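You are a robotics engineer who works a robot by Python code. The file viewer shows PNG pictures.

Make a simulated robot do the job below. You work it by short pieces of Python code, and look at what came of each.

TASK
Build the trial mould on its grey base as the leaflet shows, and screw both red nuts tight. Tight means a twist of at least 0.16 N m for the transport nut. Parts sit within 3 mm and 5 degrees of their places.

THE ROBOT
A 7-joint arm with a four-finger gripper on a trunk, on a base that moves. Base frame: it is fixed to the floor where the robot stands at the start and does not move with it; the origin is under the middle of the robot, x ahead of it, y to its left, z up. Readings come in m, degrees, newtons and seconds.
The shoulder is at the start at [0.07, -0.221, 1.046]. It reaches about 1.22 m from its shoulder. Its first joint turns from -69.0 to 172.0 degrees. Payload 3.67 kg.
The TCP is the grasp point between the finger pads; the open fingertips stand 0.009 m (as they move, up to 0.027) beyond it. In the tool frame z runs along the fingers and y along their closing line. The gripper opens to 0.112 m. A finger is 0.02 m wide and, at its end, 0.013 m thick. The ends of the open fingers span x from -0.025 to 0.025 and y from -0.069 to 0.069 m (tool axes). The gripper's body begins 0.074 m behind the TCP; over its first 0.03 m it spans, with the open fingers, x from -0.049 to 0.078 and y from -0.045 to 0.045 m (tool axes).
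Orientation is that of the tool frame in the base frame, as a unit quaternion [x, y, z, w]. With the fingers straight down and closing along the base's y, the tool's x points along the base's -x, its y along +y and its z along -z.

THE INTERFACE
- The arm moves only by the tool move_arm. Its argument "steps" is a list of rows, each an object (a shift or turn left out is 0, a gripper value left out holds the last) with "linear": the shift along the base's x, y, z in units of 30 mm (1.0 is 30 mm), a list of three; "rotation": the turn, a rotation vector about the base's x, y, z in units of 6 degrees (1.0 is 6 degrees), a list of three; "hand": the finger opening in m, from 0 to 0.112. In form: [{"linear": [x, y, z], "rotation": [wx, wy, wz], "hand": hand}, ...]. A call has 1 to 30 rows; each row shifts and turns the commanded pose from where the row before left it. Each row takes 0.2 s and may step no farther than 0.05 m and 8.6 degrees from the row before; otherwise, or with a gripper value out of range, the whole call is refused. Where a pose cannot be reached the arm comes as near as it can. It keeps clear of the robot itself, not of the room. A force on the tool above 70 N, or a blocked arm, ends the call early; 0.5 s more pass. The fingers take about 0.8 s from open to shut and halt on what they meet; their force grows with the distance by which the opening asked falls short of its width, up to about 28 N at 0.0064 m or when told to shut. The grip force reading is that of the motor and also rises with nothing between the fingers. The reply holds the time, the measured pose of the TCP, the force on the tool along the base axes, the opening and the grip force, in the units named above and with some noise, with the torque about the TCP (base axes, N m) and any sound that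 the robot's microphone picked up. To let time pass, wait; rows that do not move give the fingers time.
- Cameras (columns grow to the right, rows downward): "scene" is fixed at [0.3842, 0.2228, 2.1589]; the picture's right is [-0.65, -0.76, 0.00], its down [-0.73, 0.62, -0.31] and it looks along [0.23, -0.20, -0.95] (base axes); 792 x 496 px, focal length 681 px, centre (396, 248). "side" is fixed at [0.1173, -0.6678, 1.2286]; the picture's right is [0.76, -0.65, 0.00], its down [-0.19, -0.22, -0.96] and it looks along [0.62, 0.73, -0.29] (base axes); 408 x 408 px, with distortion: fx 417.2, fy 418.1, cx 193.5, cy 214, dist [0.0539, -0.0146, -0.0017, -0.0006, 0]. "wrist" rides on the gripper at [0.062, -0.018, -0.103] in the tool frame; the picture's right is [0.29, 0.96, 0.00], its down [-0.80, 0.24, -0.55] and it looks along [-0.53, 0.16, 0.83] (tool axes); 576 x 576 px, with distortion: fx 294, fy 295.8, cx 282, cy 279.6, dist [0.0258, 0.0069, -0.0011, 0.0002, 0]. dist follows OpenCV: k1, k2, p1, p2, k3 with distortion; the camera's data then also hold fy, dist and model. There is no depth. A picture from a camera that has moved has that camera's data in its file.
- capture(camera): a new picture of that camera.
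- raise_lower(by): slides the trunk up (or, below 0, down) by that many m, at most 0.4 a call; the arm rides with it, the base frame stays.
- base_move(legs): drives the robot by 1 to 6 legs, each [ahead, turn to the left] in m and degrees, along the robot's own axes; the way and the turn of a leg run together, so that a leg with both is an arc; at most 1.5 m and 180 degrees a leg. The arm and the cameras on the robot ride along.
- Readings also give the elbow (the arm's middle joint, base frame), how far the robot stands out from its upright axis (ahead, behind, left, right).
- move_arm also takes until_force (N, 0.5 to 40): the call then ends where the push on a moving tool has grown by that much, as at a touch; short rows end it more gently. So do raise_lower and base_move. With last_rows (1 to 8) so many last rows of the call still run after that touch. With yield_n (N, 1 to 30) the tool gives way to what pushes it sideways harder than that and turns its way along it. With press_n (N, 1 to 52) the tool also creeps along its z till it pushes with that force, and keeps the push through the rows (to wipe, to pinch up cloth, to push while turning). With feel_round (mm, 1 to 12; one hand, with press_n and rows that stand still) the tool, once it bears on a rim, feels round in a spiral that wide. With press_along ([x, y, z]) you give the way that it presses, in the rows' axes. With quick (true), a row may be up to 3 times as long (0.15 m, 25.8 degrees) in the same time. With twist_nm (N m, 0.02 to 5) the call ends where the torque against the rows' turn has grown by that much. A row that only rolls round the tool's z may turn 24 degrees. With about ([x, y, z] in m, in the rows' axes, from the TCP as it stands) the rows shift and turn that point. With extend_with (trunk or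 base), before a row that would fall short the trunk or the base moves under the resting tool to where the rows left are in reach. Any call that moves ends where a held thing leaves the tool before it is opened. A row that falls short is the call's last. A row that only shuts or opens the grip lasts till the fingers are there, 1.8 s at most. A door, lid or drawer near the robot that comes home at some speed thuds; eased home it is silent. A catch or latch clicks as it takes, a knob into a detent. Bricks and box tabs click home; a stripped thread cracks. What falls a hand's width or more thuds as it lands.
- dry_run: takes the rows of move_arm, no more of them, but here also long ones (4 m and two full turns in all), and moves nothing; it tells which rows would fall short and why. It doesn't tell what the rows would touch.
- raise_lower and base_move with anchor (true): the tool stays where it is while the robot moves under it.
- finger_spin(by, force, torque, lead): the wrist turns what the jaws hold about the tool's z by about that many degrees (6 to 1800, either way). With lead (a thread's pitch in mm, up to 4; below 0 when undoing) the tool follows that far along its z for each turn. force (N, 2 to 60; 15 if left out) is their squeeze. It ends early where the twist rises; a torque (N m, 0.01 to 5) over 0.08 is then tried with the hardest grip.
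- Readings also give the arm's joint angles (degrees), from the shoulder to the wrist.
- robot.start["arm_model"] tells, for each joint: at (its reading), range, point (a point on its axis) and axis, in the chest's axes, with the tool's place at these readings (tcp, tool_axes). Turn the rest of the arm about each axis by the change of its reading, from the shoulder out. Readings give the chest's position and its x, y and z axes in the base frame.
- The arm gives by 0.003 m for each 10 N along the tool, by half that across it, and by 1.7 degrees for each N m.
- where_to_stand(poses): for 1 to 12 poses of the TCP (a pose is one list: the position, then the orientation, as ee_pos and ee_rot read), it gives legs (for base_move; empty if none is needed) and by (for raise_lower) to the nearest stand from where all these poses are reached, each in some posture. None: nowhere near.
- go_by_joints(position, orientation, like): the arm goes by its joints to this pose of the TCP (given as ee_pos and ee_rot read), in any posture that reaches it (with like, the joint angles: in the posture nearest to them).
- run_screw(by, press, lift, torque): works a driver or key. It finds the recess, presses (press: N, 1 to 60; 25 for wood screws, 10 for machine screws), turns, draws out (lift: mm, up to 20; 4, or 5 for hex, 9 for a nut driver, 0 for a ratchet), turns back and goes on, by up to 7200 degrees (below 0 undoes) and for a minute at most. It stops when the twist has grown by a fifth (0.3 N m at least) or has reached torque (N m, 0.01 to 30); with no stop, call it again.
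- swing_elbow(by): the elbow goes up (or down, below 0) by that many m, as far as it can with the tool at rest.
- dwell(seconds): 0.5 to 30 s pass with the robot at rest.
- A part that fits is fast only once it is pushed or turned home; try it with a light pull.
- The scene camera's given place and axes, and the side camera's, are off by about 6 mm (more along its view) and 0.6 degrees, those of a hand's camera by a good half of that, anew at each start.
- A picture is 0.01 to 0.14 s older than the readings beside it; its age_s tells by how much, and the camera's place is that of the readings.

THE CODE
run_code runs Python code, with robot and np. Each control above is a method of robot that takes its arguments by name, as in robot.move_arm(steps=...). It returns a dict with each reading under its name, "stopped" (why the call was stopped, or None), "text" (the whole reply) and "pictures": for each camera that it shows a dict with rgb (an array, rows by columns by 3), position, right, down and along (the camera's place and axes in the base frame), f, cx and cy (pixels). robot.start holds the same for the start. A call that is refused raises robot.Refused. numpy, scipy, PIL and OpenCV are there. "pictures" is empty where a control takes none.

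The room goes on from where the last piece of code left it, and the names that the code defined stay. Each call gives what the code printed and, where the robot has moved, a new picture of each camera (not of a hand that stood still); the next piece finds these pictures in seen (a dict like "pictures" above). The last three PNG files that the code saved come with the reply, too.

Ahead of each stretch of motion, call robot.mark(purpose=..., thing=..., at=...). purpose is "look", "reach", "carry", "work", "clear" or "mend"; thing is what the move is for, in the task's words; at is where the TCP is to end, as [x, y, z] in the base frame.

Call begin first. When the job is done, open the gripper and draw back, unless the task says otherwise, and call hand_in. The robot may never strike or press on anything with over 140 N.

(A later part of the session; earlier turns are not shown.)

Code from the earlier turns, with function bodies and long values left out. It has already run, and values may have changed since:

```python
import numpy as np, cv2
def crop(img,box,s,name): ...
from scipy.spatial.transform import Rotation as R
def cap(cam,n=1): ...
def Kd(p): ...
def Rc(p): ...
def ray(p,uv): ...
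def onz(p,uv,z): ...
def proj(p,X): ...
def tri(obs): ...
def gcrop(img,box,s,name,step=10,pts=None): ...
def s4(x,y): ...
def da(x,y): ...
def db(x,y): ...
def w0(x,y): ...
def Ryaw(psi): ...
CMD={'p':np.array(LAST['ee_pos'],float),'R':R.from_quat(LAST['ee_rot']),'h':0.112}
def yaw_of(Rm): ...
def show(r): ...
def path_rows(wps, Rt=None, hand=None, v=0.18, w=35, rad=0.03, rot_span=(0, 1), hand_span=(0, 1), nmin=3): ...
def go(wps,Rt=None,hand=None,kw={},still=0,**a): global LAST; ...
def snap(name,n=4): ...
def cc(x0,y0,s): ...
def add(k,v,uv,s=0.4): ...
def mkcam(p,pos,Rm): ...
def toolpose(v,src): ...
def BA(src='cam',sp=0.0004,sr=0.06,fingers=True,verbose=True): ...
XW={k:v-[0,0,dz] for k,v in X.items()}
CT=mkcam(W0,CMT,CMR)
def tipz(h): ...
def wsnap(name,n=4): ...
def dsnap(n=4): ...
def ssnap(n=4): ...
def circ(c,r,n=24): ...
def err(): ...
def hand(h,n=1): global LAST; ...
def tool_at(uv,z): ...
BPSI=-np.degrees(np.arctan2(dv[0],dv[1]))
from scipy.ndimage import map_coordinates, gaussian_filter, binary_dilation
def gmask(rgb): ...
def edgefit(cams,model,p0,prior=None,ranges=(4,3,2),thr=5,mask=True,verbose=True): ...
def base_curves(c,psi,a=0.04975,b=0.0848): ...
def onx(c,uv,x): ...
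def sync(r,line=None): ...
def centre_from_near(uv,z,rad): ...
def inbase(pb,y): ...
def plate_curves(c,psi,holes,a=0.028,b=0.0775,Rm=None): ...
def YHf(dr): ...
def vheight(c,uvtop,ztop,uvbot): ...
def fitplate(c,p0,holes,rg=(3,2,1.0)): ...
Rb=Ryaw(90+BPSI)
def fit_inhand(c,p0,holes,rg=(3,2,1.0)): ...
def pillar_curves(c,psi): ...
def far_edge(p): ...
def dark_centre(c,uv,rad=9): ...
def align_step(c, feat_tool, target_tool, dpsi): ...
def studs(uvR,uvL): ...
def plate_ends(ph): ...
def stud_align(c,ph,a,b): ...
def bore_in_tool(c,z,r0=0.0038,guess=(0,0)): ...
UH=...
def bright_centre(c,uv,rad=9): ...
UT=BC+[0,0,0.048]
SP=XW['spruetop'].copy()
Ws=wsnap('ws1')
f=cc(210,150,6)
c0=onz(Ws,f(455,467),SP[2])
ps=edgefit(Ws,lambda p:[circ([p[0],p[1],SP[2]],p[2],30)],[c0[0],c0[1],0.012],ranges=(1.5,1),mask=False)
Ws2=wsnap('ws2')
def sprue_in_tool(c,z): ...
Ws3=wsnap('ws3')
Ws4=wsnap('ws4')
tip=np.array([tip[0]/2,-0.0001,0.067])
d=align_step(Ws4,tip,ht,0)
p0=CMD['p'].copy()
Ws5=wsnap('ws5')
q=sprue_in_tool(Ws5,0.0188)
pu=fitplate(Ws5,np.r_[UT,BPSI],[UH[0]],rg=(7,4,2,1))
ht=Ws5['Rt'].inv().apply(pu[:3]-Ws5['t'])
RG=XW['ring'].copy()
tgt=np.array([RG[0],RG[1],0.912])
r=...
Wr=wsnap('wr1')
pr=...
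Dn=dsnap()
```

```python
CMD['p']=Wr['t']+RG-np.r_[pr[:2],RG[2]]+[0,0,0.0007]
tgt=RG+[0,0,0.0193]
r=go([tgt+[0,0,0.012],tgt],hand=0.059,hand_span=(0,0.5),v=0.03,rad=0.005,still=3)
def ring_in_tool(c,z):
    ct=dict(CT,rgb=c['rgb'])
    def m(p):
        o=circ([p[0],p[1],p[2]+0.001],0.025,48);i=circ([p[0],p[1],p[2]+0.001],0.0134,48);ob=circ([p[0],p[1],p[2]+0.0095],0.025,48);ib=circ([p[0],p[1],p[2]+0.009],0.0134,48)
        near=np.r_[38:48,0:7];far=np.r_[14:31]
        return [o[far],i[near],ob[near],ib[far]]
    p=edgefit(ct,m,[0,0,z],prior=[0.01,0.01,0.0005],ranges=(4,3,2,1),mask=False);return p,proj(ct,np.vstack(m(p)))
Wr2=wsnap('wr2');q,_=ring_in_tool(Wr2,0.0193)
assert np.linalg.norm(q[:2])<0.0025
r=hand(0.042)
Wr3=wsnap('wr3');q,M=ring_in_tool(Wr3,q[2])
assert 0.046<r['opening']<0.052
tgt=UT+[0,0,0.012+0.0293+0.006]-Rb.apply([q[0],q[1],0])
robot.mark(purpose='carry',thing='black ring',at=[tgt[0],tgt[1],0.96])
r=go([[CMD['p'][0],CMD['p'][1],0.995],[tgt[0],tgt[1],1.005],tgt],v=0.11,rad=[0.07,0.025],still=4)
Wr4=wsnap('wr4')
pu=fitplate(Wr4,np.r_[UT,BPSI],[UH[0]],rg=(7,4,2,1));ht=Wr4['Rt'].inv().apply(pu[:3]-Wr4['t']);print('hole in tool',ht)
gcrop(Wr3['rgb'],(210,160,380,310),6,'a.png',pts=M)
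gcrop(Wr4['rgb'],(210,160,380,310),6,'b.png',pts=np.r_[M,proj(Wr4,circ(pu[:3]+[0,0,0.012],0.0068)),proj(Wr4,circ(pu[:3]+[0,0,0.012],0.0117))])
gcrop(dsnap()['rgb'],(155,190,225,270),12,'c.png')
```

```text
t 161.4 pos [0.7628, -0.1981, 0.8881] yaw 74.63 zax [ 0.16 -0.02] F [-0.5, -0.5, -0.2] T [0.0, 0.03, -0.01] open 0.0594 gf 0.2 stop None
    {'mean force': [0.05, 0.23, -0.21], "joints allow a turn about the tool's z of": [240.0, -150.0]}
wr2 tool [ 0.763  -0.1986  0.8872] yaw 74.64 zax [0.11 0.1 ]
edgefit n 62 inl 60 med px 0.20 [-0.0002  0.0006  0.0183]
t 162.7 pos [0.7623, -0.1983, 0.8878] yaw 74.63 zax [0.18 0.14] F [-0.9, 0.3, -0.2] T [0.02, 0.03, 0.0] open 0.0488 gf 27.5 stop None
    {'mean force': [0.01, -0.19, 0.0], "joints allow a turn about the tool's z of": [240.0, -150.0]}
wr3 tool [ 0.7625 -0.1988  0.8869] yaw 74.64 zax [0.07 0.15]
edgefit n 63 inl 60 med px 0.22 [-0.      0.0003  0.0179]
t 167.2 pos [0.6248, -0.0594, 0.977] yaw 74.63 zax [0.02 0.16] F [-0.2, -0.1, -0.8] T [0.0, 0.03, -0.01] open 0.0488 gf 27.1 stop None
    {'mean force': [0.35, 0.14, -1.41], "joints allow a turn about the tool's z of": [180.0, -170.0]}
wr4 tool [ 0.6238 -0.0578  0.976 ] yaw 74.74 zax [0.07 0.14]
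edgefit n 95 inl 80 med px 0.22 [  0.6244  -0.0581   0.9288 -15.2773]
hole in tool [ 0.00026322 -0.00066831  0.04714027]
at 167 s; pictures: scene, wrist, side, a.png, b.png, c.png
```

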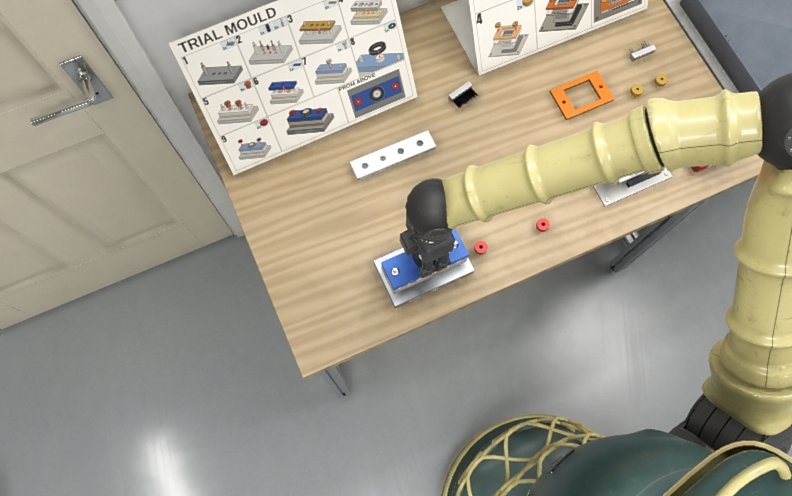

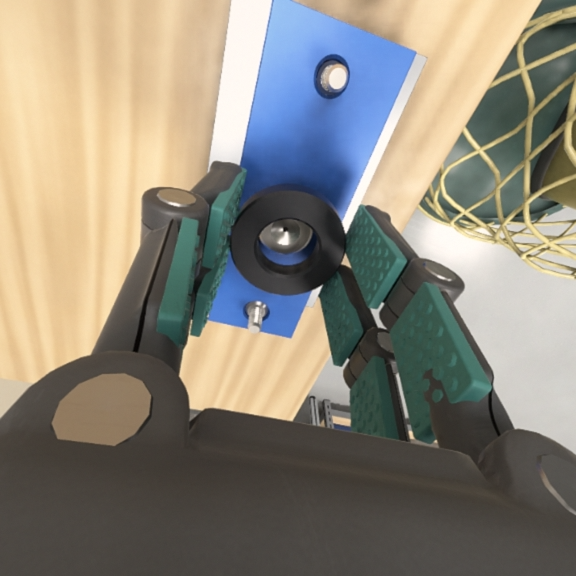

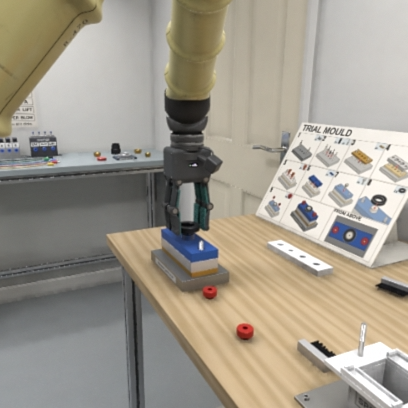

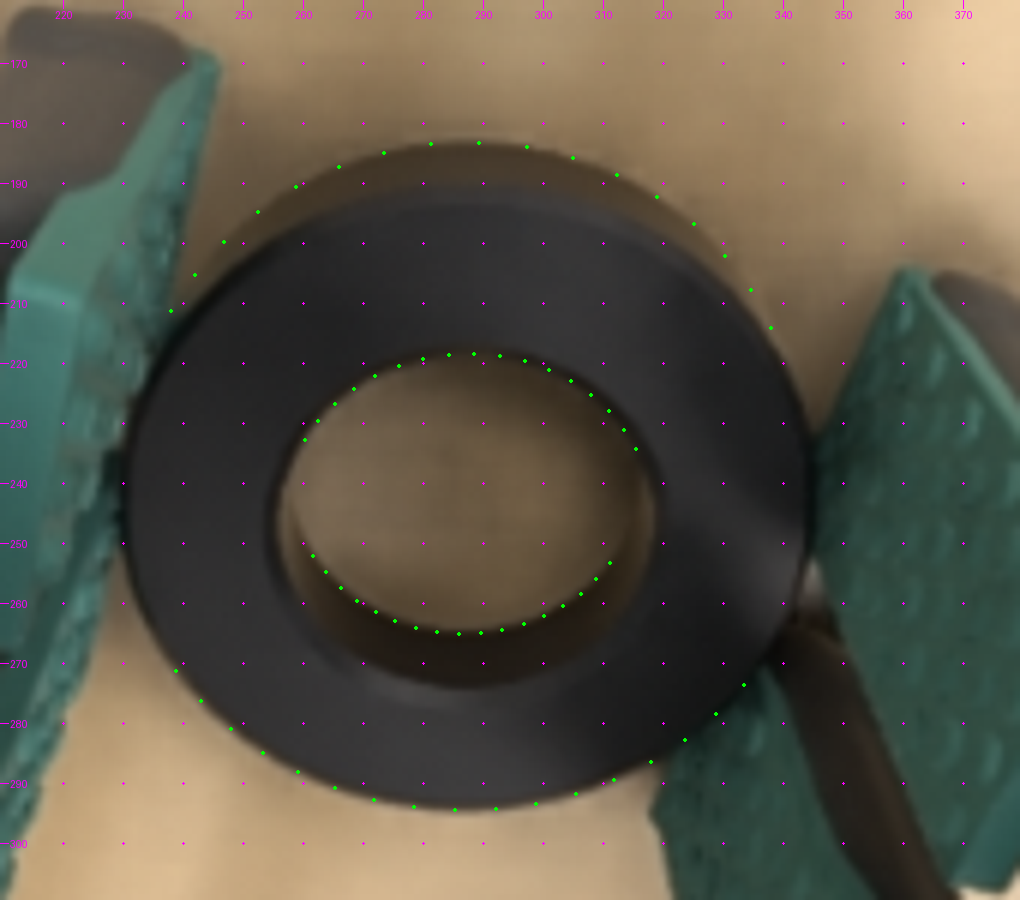

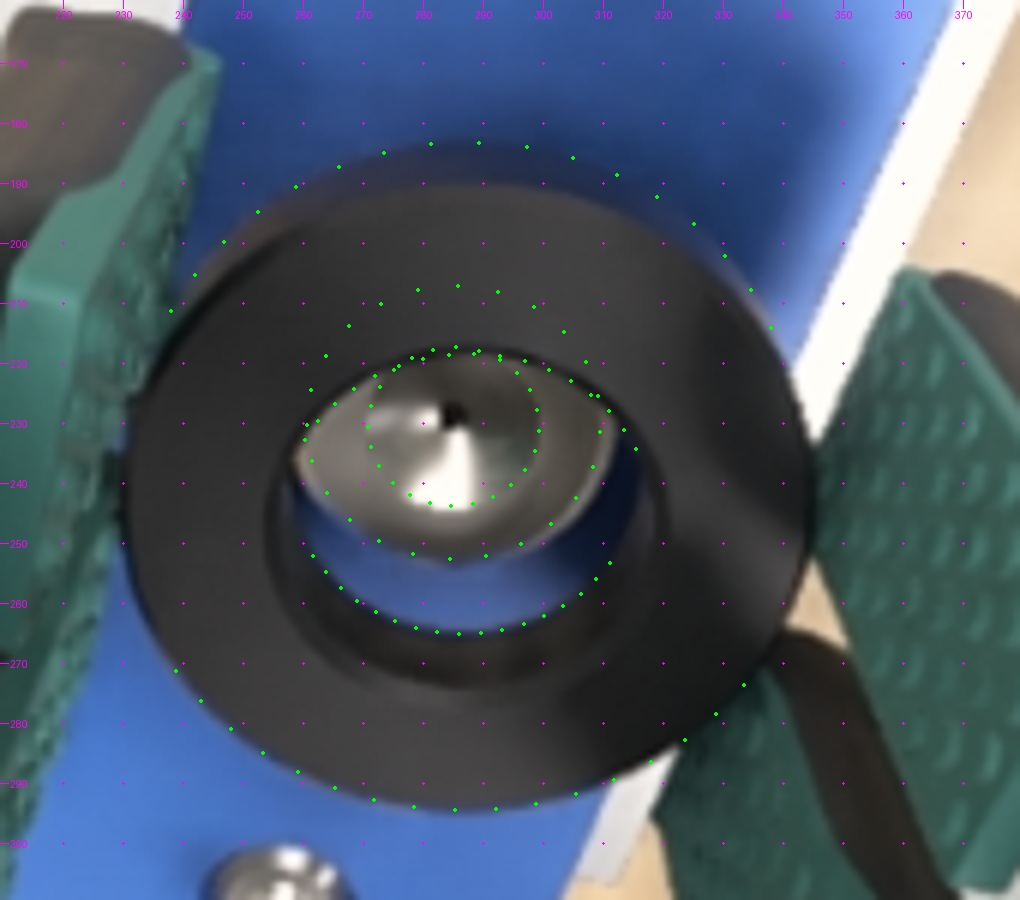

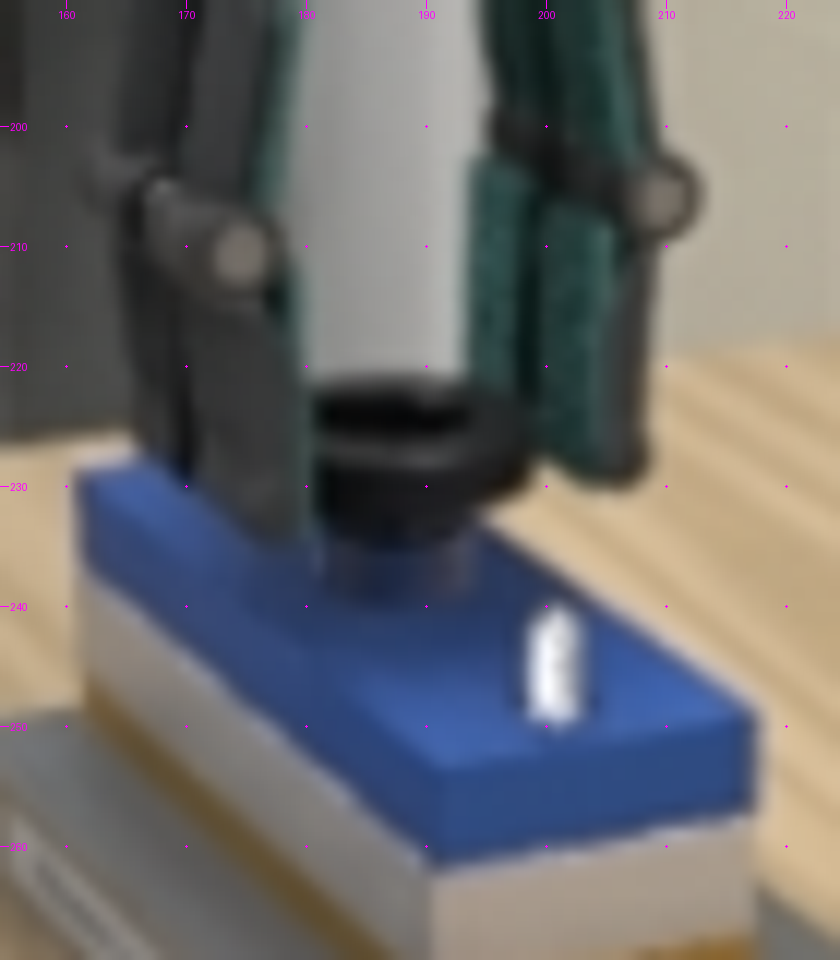

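```python
d=align_step(Wr4,[0.0,0.0003,0.028],ht+[-0.0001,0,0],0);print(d)
CMD['p']=Wr4['t']+UT-pu[:3];p0=CMD['p'].copy()
r=go([p0+d+[0,0,-0.002],np.r_[(p0+d)[:2],0.9555]],v=0.012,rad=0.001,kw=dict(until_force=7),still=2)
Wr5=wsnap('wr5')
pu=fitplate(Wr5,np.r_[UT,BPSI],[UH[0]],rg=(7,4,2,1));ht=Wr5['Rt'].inv().apply(pu[:3]-Wr5['t']);print('plate in tool',ht)
gcrop(Wr5['rgb'],(210,160,380,310),6,'a.png')
if ht[2]<0.0305 and r['ee_pos'][2]<0.962:
    CMD['p']=Wr5['t']+UT-pu[:3]
    robot.mark(purpose='clear',thing='black ring',at=(CMD['p']+[0,0,0.03]).tolist())
    hand(0.06)
    N1=XW['nut1'].copy();N2=XW['nut2'].copy()
    tgt=np.array([N1[0],N1[1],0.918])
    robot.mark(purpose='reach',thing='first red nut',at=[tgt[0],tgt[1],0.895])
    r=go([[CMD['p'][0],CMD['p'][1],1.0],[tgt[0],tgt[1],0.995],tgt],hand=0.04,rad=[0.02,0.035],hand_span=(0.35,0.8),v=0.11,still=4)
    Wn=wsnap('wn1')
    gcrop(Wn['rgb'],(230,170,350,280),9,'b.png',pts=proj(Wn,np.r_[circ(N1,0.013),circ(N1,0.004,12)]))
    Dn=dsnap();gcrop(Dn['rgb'],(155,215,265,345),8,'c.png',pts=proj(Dn,np.r_[circ(N2,0.013,12),circ(N2-[0,0,0.011],0.013,12)]))
```

```text
[ 0.00091501 -0.00036555  0.        ]
t 170.5 pos [0.6243, -0.0589, 0.9595] yaw 74.63 zax [0.18 0.14] F [0.0, 0.4, 0.6] T [0.01, -0.03, 0.02] open 0.0488 gf 27.4 stop stopped in row 14: the force on the tool changed by as much as was asked; the commanded pose now lies on the row's line, as far along as the tool got
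    {"joints allow a turn about the tool's z of": [170.0, -170.0], 'stopped in row 14': "the force on the tool changed by as much as was asked; the commanded pose now lies on the row's line, as far along as the tool got"}
wr5 tool [ 0.6251 -0.0594  0.9578] yaw 74.69 zax [0.2  0.07]
edgefit n 86 inl 74 med px 0.18 [  0.6251  -0.0596   0.9291 -15.4095]
plate in tool [2.98679321e-04 1.49411473e-08 2.86367108e-02]
t 171.0 pos [0.6245, -0.0593, 0.9592] yaw 74.63 zax [0.18 0.14] F [-0.1, -0.3, -0.3] T [-0.01, 0.02, -0.02] open 0.0598 gf 0.1 stop None
    {'mean force': [-0.11, -0.07, -0.08], "joints allow a turn about the tool's z of": [170.0, -170.0]}
t 174.5 pos [0.582, -0.1739, 0.9184] yaw 74.63 zax [-0.16  0.02] F [0.5, 0.0, 0.0] T [0.03, -0.02, 0.07] open 0.0398 gf 0.0 stop None
    {'mean force': [0.24, -0.18, 0.03], "joints allow a turn about the tool's z of": [220.0, -160.0]}
wn1 tool [ 0.5815 -0.1727  0.9153] yaw 74.72 zax [-0.22  0.08]
at 175 s; pictures: scene, wrist, side, a.png, b.png, c.png
```

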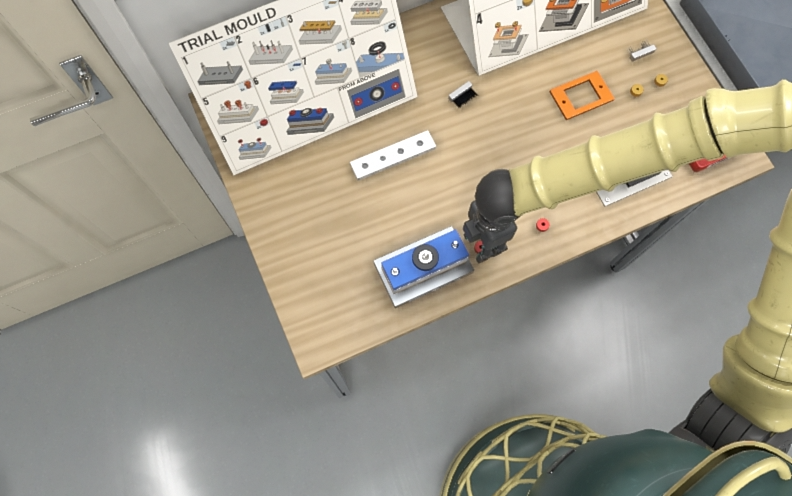

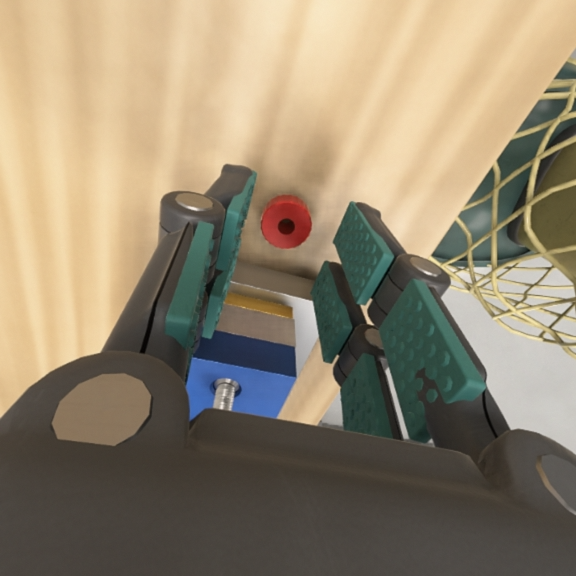

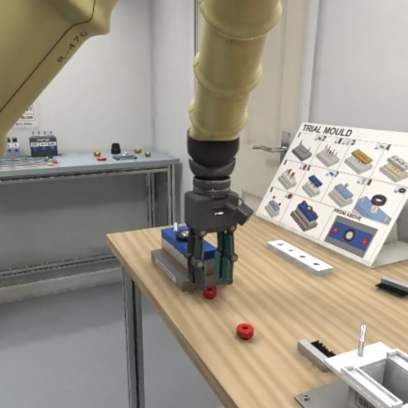

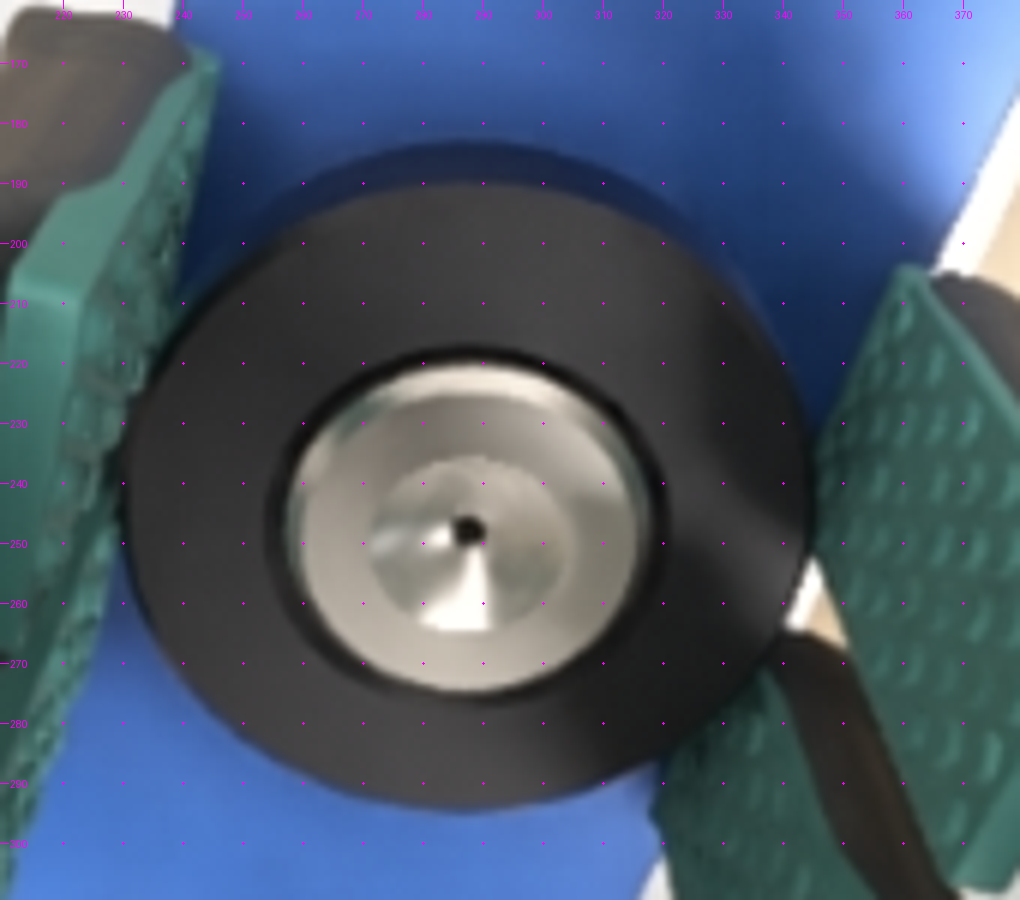

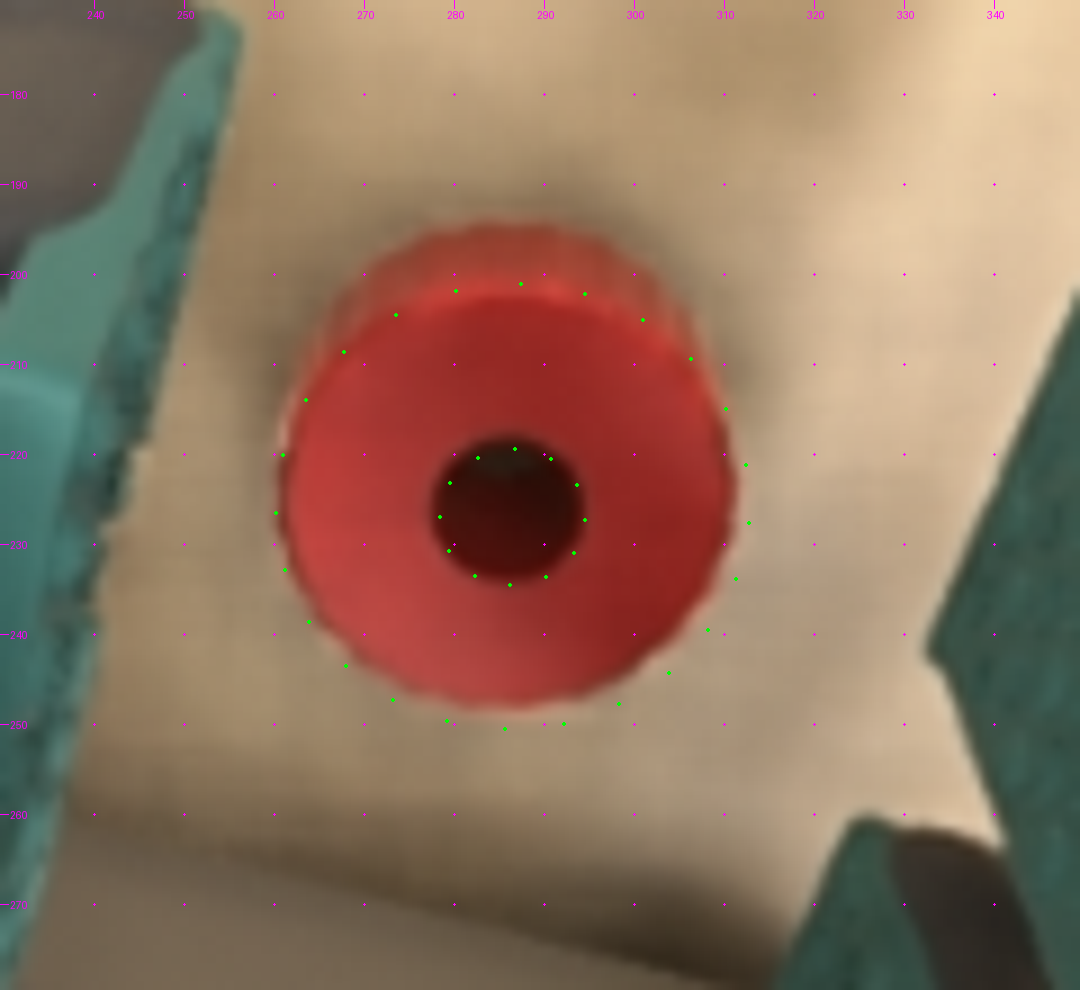

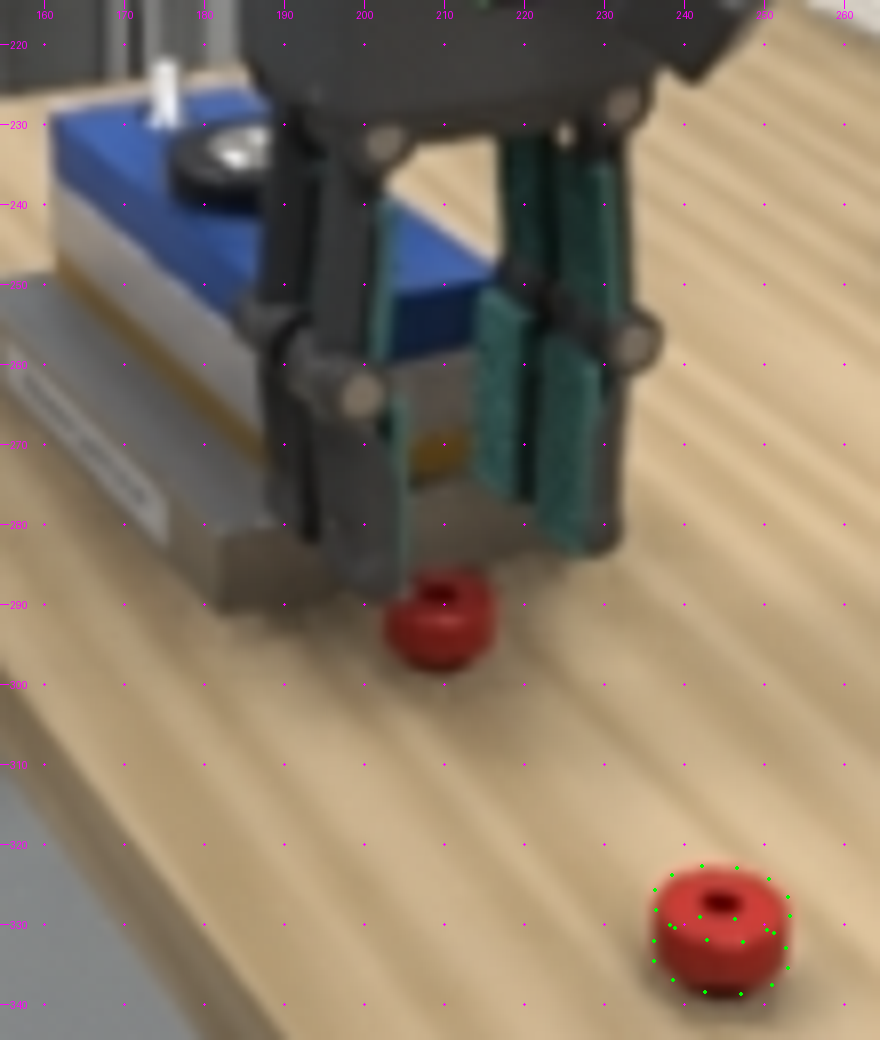

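```python
zt=0.9168-N1[2]
q=bore_in_tool(Wn,zt,0.0042)
CMD['p']=N1-Wn['Rt'].apply([q[0],q[1],zt])
tgt=N1+[0,0,0.0196]
r=go([tgt+[0,0,0.012],tgt],hand=0.036,hand_span=(0,0.5),v=0.03,rad=0.005,still=3)
Wn2=wsnap('wn2');q=bore_in_tool(Wn2,0.0196,0.0042)
assert np.linalg.norm(q[:2])<0.002
r=hand(0.015)
Wn3=wsnap('wn3');q=bore_in_tool(Wn3,0.0196,0.0042)
gcrop(Wn3['rgb'],(230,180,350,300),8,'a.png')
assert 0.02<r['opening']<0.027
RB=R.from_euler('z',BPSI,degrees=True)
STR=UT+RB.apply([0,-0.062,0.0153]);STL=UT+RB.apply([0,0.062,0.0153])
tgt=STR+[0,0,0.0196+0.016+0.007]-Rb.apply([0,0.0002,0])
robot.mark(purpose='carry',thing='first red nut',at=(tgt-[0,0,0.008]).tolist())
r=go([[CMD['p'][0],CMD['p'][1],1.008],[tgt[0],tgt[1],1.008],tgt],v=0.09,rad=[0.03,0.025],still=4)
Wn4=wsnap('wn4');q=bore_in_tool(Wn4,0.0196,0.0042)
pu=fitplate(Wn4,np.r_[UT,BPSI],[UH[2]],rg=(7,4,2,1));ht=Wn4['Rt'].inv().apply(inbase(pu,-0.062)-Wn4['t']);print('hole in tool',ht)
pb=edgefit(Wn4,lambda p:base_curves(p[:3],p[3])[:4],np.r_[pu[:3]-[0,0,0.048],BPSI]);print('by base',Wn4['Rt'].inv().apply(inbase(pb,-0.062)+[0,0,0.048]-Wn4['t']))
gcrop(Wn4['rgb'],(190,120,410,360),4.5,'b.png',pts=proj(Wn4,np.vstack(plate_curves(pu[:3],pu[3],UH,0.0278,0.078))))
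gcrop(dsnap()['rgb'],(165,200,235,270),13,'c.png')
```

```text
edgefit n 30 inl 30 med px 0.07 [-0.0003 -0.0001  0.0042]
t 176.2 pos [0.5833, -0.1722, 0.8951] yaw 74.63 zax [-0.16  0.02] F [-0.5, -0.3, 0.2] T [0.01, -0.01, 0.0] open 0.0353 gf 0.1 stop None
    {'mean force': [-0.01, -0.01, -0.19], "joints allow a turn about the tool's z of": [220.0, -160.0]}
wn2 tool [ 0.5826 -0.1724  0.8942] yaw 74.67 zax [-0.27  0.03]
edgefit n 30 inl 30 med px 0.05 [0.0002 0.0006 0.0042]
t 176.8 pos [0.5818, -0.1727, 0.8955] yaw 74.63 zax [-0.16  0.02] F [0.0, 0.7, 0.1] T [0.01, 0.01, 0.02] open 0.0231 gf 20.9 stop None
    {'mean force': [-0.15, 0.32, 0.21], "joints allow a turn about the tool's z of": [220.0, -160.0]}
wn3 tool [ 0.5819 -0.1715  0.8944] yaw 74.68 zax [-0.23 -0.01]
edgefit n 30 inl 30 med px 0.08 [ 0.0003 -0.0001  0.0042]
t 180.3 pos [0.6077, -0.1192, 0.9888] yaw 74.72 zax [-0.03  0.41] F [-0.2, -0.1, -0.3] T [-0.04, 0.02, -0.03] open 0.0229 gf 27.2 stop None
    {'mean force': [-0.21, -0.18, -0.21], "joints allow a turn about the tool's z of": [190.0, -170.0]}
wn4 tool [ 0.6059 -0.119   0.9889] yaw 74.72 zax [-0.09  0.22]
edgefit n 29 inl 26 med px 0.14 [ 0.0003 -0.      0.0042]
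edgefit n 61 inl 58 med px 0.18 [  0.6224  -0.0595   0.9295 -15.1929]
hole in tool [ 0.00044674 -0.00044787  0.05943524]
edgefit n 44 inl 44 med px 0.10 [  0.6221  -0.0596   0.8818 -15.3258]
by base [ 6.35548653e-04 -7.07192924e-06  5.91050473e-02]
at 180 s; pictures: scene, wrist, side, a.png, b.png, c.png
```

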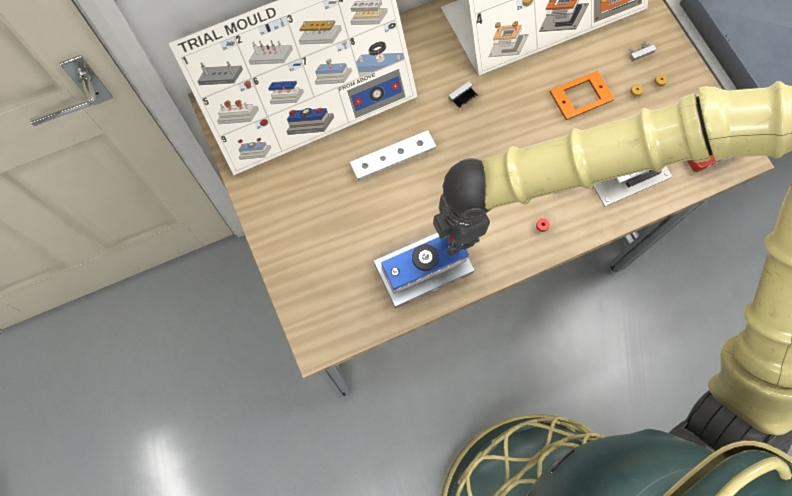

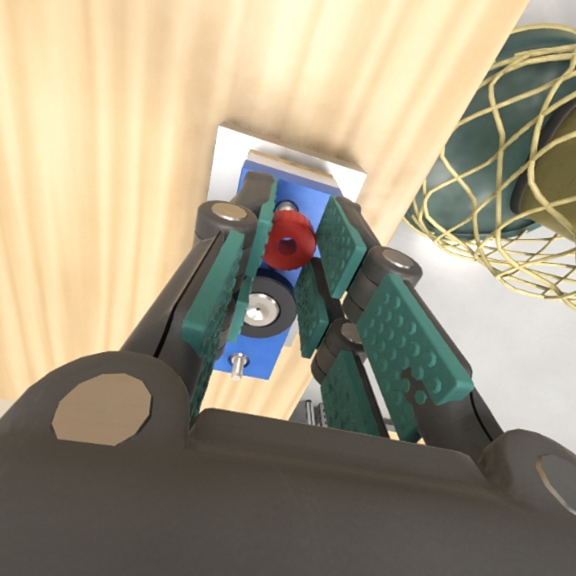

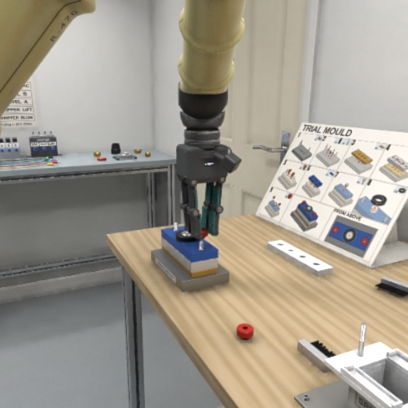

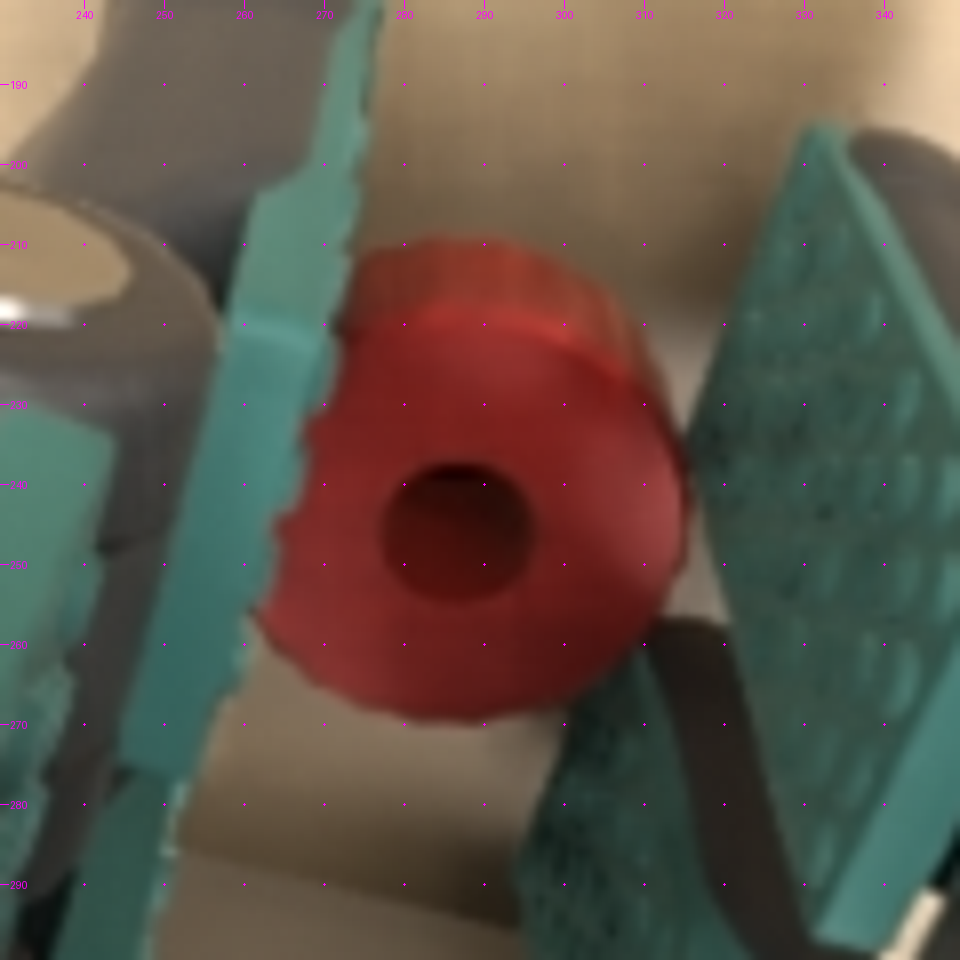

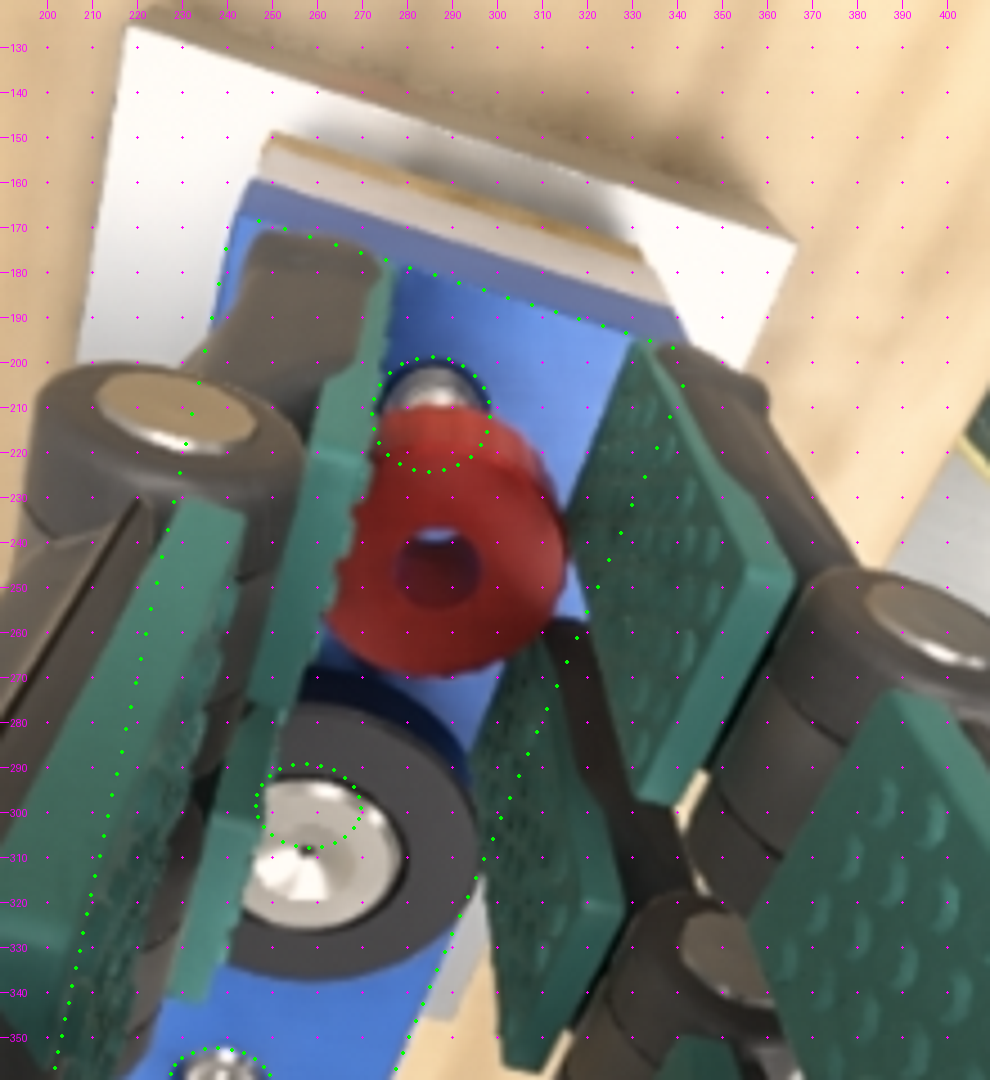

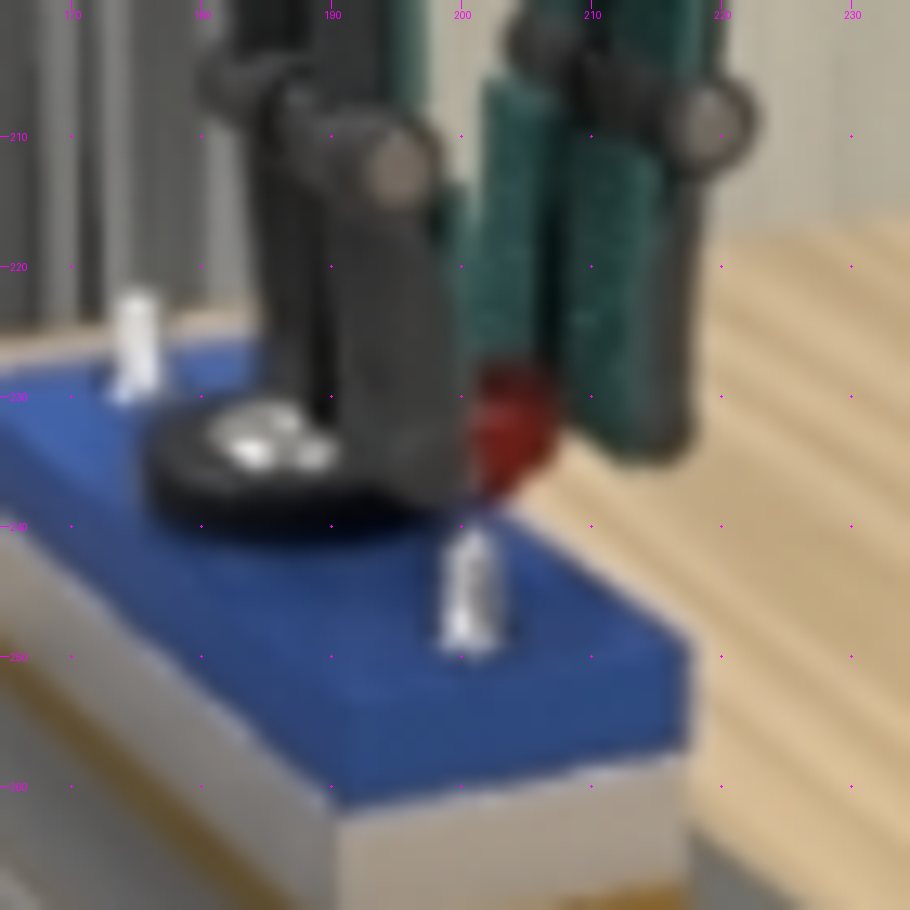

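```python
d=align_step(Wn4,[0.0002,0,0.036],[0.0005,-0.0001,0.059],0);print(d)
CMD['p']=Wn4['t']+UT-pu[:3];p0=CMD['p'].copy()
r=go([p0+d+[0,0,-0.002],p0+d+[0,0,-0.02]],v=0.008,rad=0.001,kw=dict(until_force=3),still=2)
def plate_rel(name,y,holes=[]):
    c=wsnap(name);pu=fitplate(c,np.r_[UT,BPSI],holes,rg=(7,4,2,1));ht=c['Rt'].inv().apply(inbase(pu,y)-c['t']);print('plate hole in tool',ht.round(4));return c,pu,ht
Wn5,pu,ht=plate_rel('wn5',-0.062,[UH[2]]);q=bore_in_tool(Wn5,0.0196,0.0042)
gcrop(Wn5['rgb'],(230,180,350,300),8,'a.png')
gcrop(dsnap()['rgb'],(165,200,235,270),13,'c.png')
```

```text
[-1.90969919e-05 -2.29334659e-04  0.00000000e+00]
t 183.7 pos [0.6079, -0.1201, 0.9735] yaw 74.72 zax [-0.12  0.34] F [-0.3, 1.2, 1.4] T [0.05, 0.09, -0.03] open 0.0229 gf 27.1 stop stopped in row 14: the force on the tool changed by as much as was asked; the commanded pose now lies on the row's line, as far along as the tool got
    {"joints allow a turn about the tool's z of": [190.0, -170.0], 'stopped in row 14': "the force on the tool changed by as much as was asked; the commanded pose now lies on the row's line, as far along as the tool got"}
wn5 tool [ 0.6075 -0.1184  0.9736] yaw 74.80 zax [-0.17  0.16]
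edgefit n 58 inl 55 med px 0.19 [  0.624   -0.0584   0.9304 -15.1311]
plate hole in tool [-0.0002 -0.0004  0.0432]
edgefit n 30 inl 29 med px 0.18 [ 0.0004 -0.0004  0.0042]
at 184 s; pictures: scene, wrist, side, a.png, c.png
```

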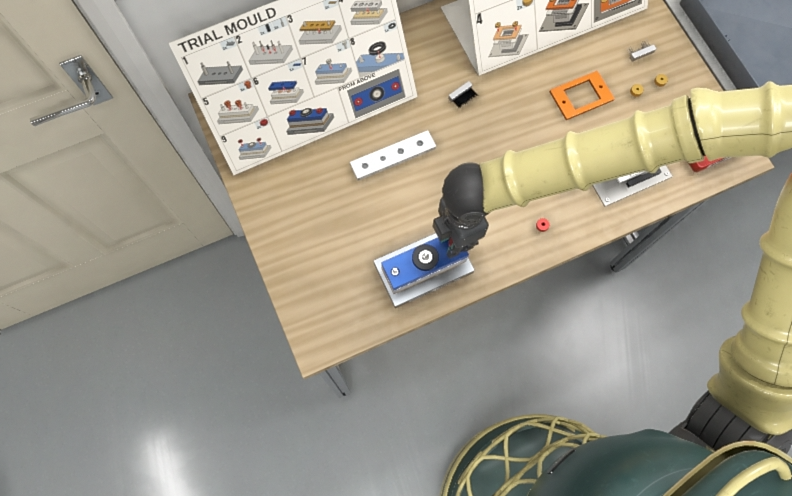

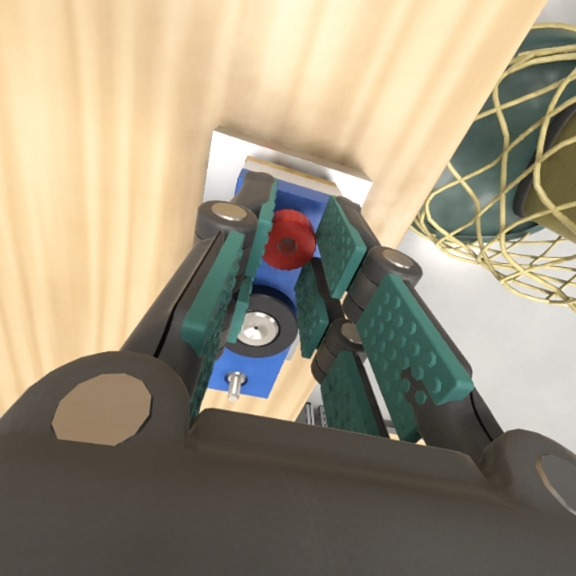

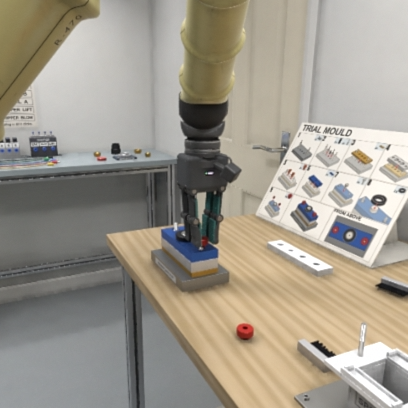

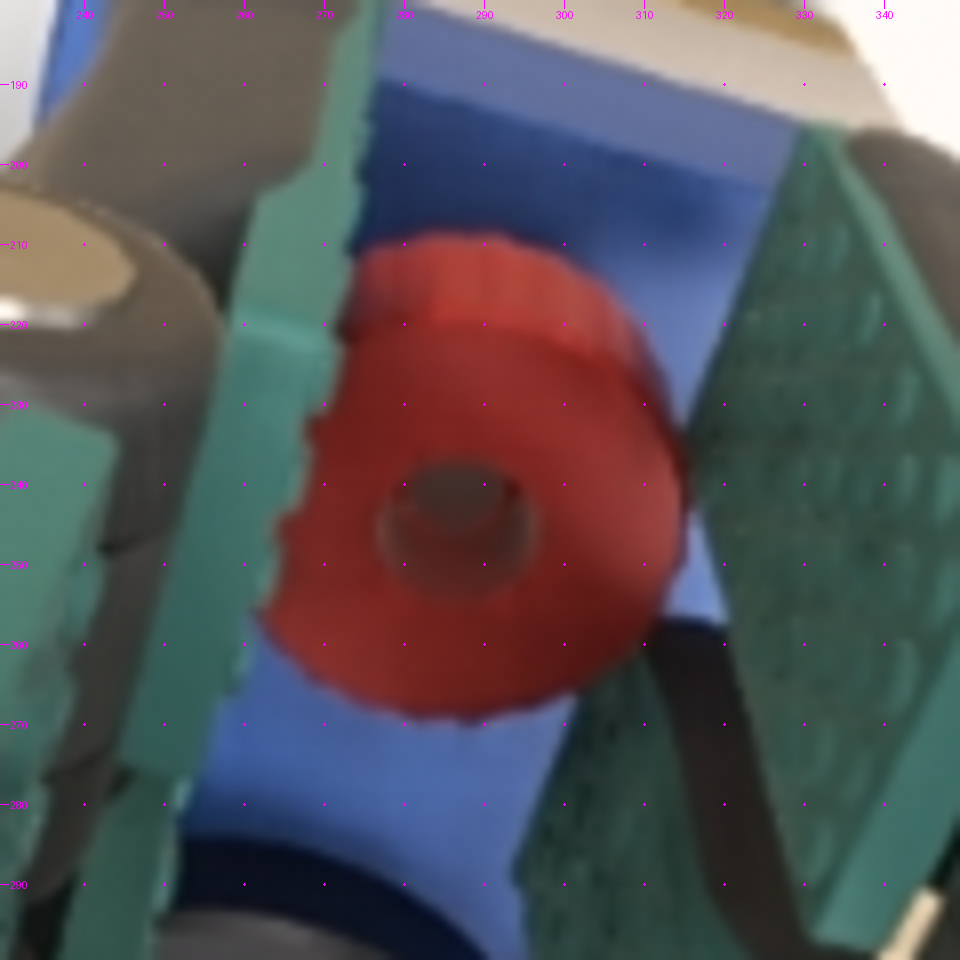

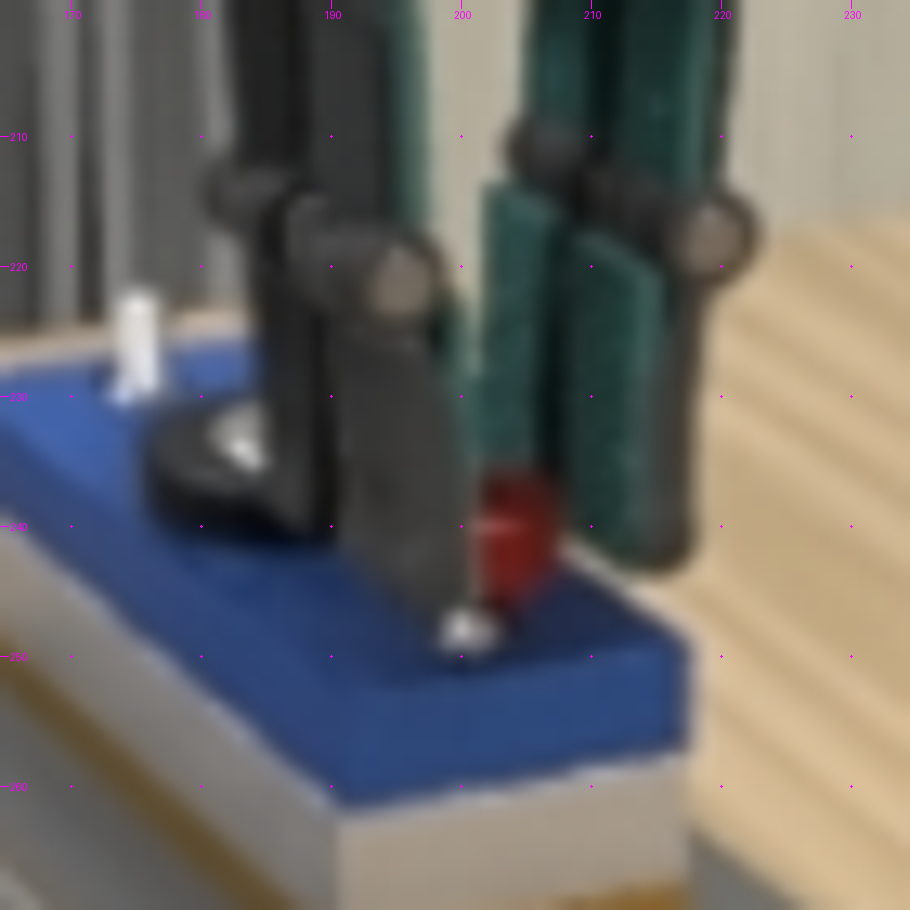

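```python
robot.mark(purpose='work',thing='first red nut',at=[STR[0],STR[1],0.967])
r=robot.finger_spin(by=1080,force=15,torque=0.25,lead=1.25);LAST=r;print(r['text']);show(r)
Wn6,pu,ht=plate_rel('wn6',-0.062,[UH[2]])
gcrop(Wn6['rgb'],(230,180,350,300),8,'a.png')
Dn=dsnap();gcrop(Dn['rgb'],(165,200,235,270),13,'c.png')
```

```text
time_s: 235.5
ee_pos: [0.6083, -0.1206, 0.9673]
ee_rot: [-0.6, 0.8, -0.001, -0.005]
ft_force: [0.4, -0.4, -0.3]
mean force: [-0.28, 0.98, 0.09]
wrist_torque: [0.02, 0.0, 0.03]
opening: 0.0352
gripper_force: 0.1
joint angles: [150.0, 24.0, 32.5, 119.8, -44.9, -54.2, -22.2]
elbow: [0.3391, -0.4167, 1.4552]
trunk travel left (down, up): [-0.498, 0.342]
robot x, y, heading: [0.0016, 0.003, -0.1]
stands out: [0.677, 0.28, 0.3, 0.506]
chest position: [-0.0003, -0.0008, 1.0511]
chest axes: [[1.0, -0.0001, -0.0003], [0.0001, 1.0, 0.0007], [0.0003, -0.0007, 1.0]]
fingers rolled: 1080.0
strokes: 8
t 235.5 pos [0.6083, -0.1206, 0.9673] yaw 73.74 zax [-0.39 -0.44] F [0.4, -0.4, -0.3] T [0.02, 0.0, 0.03] open 0.0352 gf 0.1 stop None
    {'mean force': [-0.28, 0.98, 0.09], 'fingers rolled': 1080.0, 'strokes': 8}
wn6 tool [ 0.6079 -0.1187  0.9666] yaw 73.67 zax [-0.34 -0.55]
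edgefit n 42 inl 40 med px 0.11 [  0.627   -0.0588   0.9295 -15.4673]
plate hole in tool [-0.0013 -0.0025  0.0371]
at 236 s; pictures: scene, wrist, side, a.png, c.png
```

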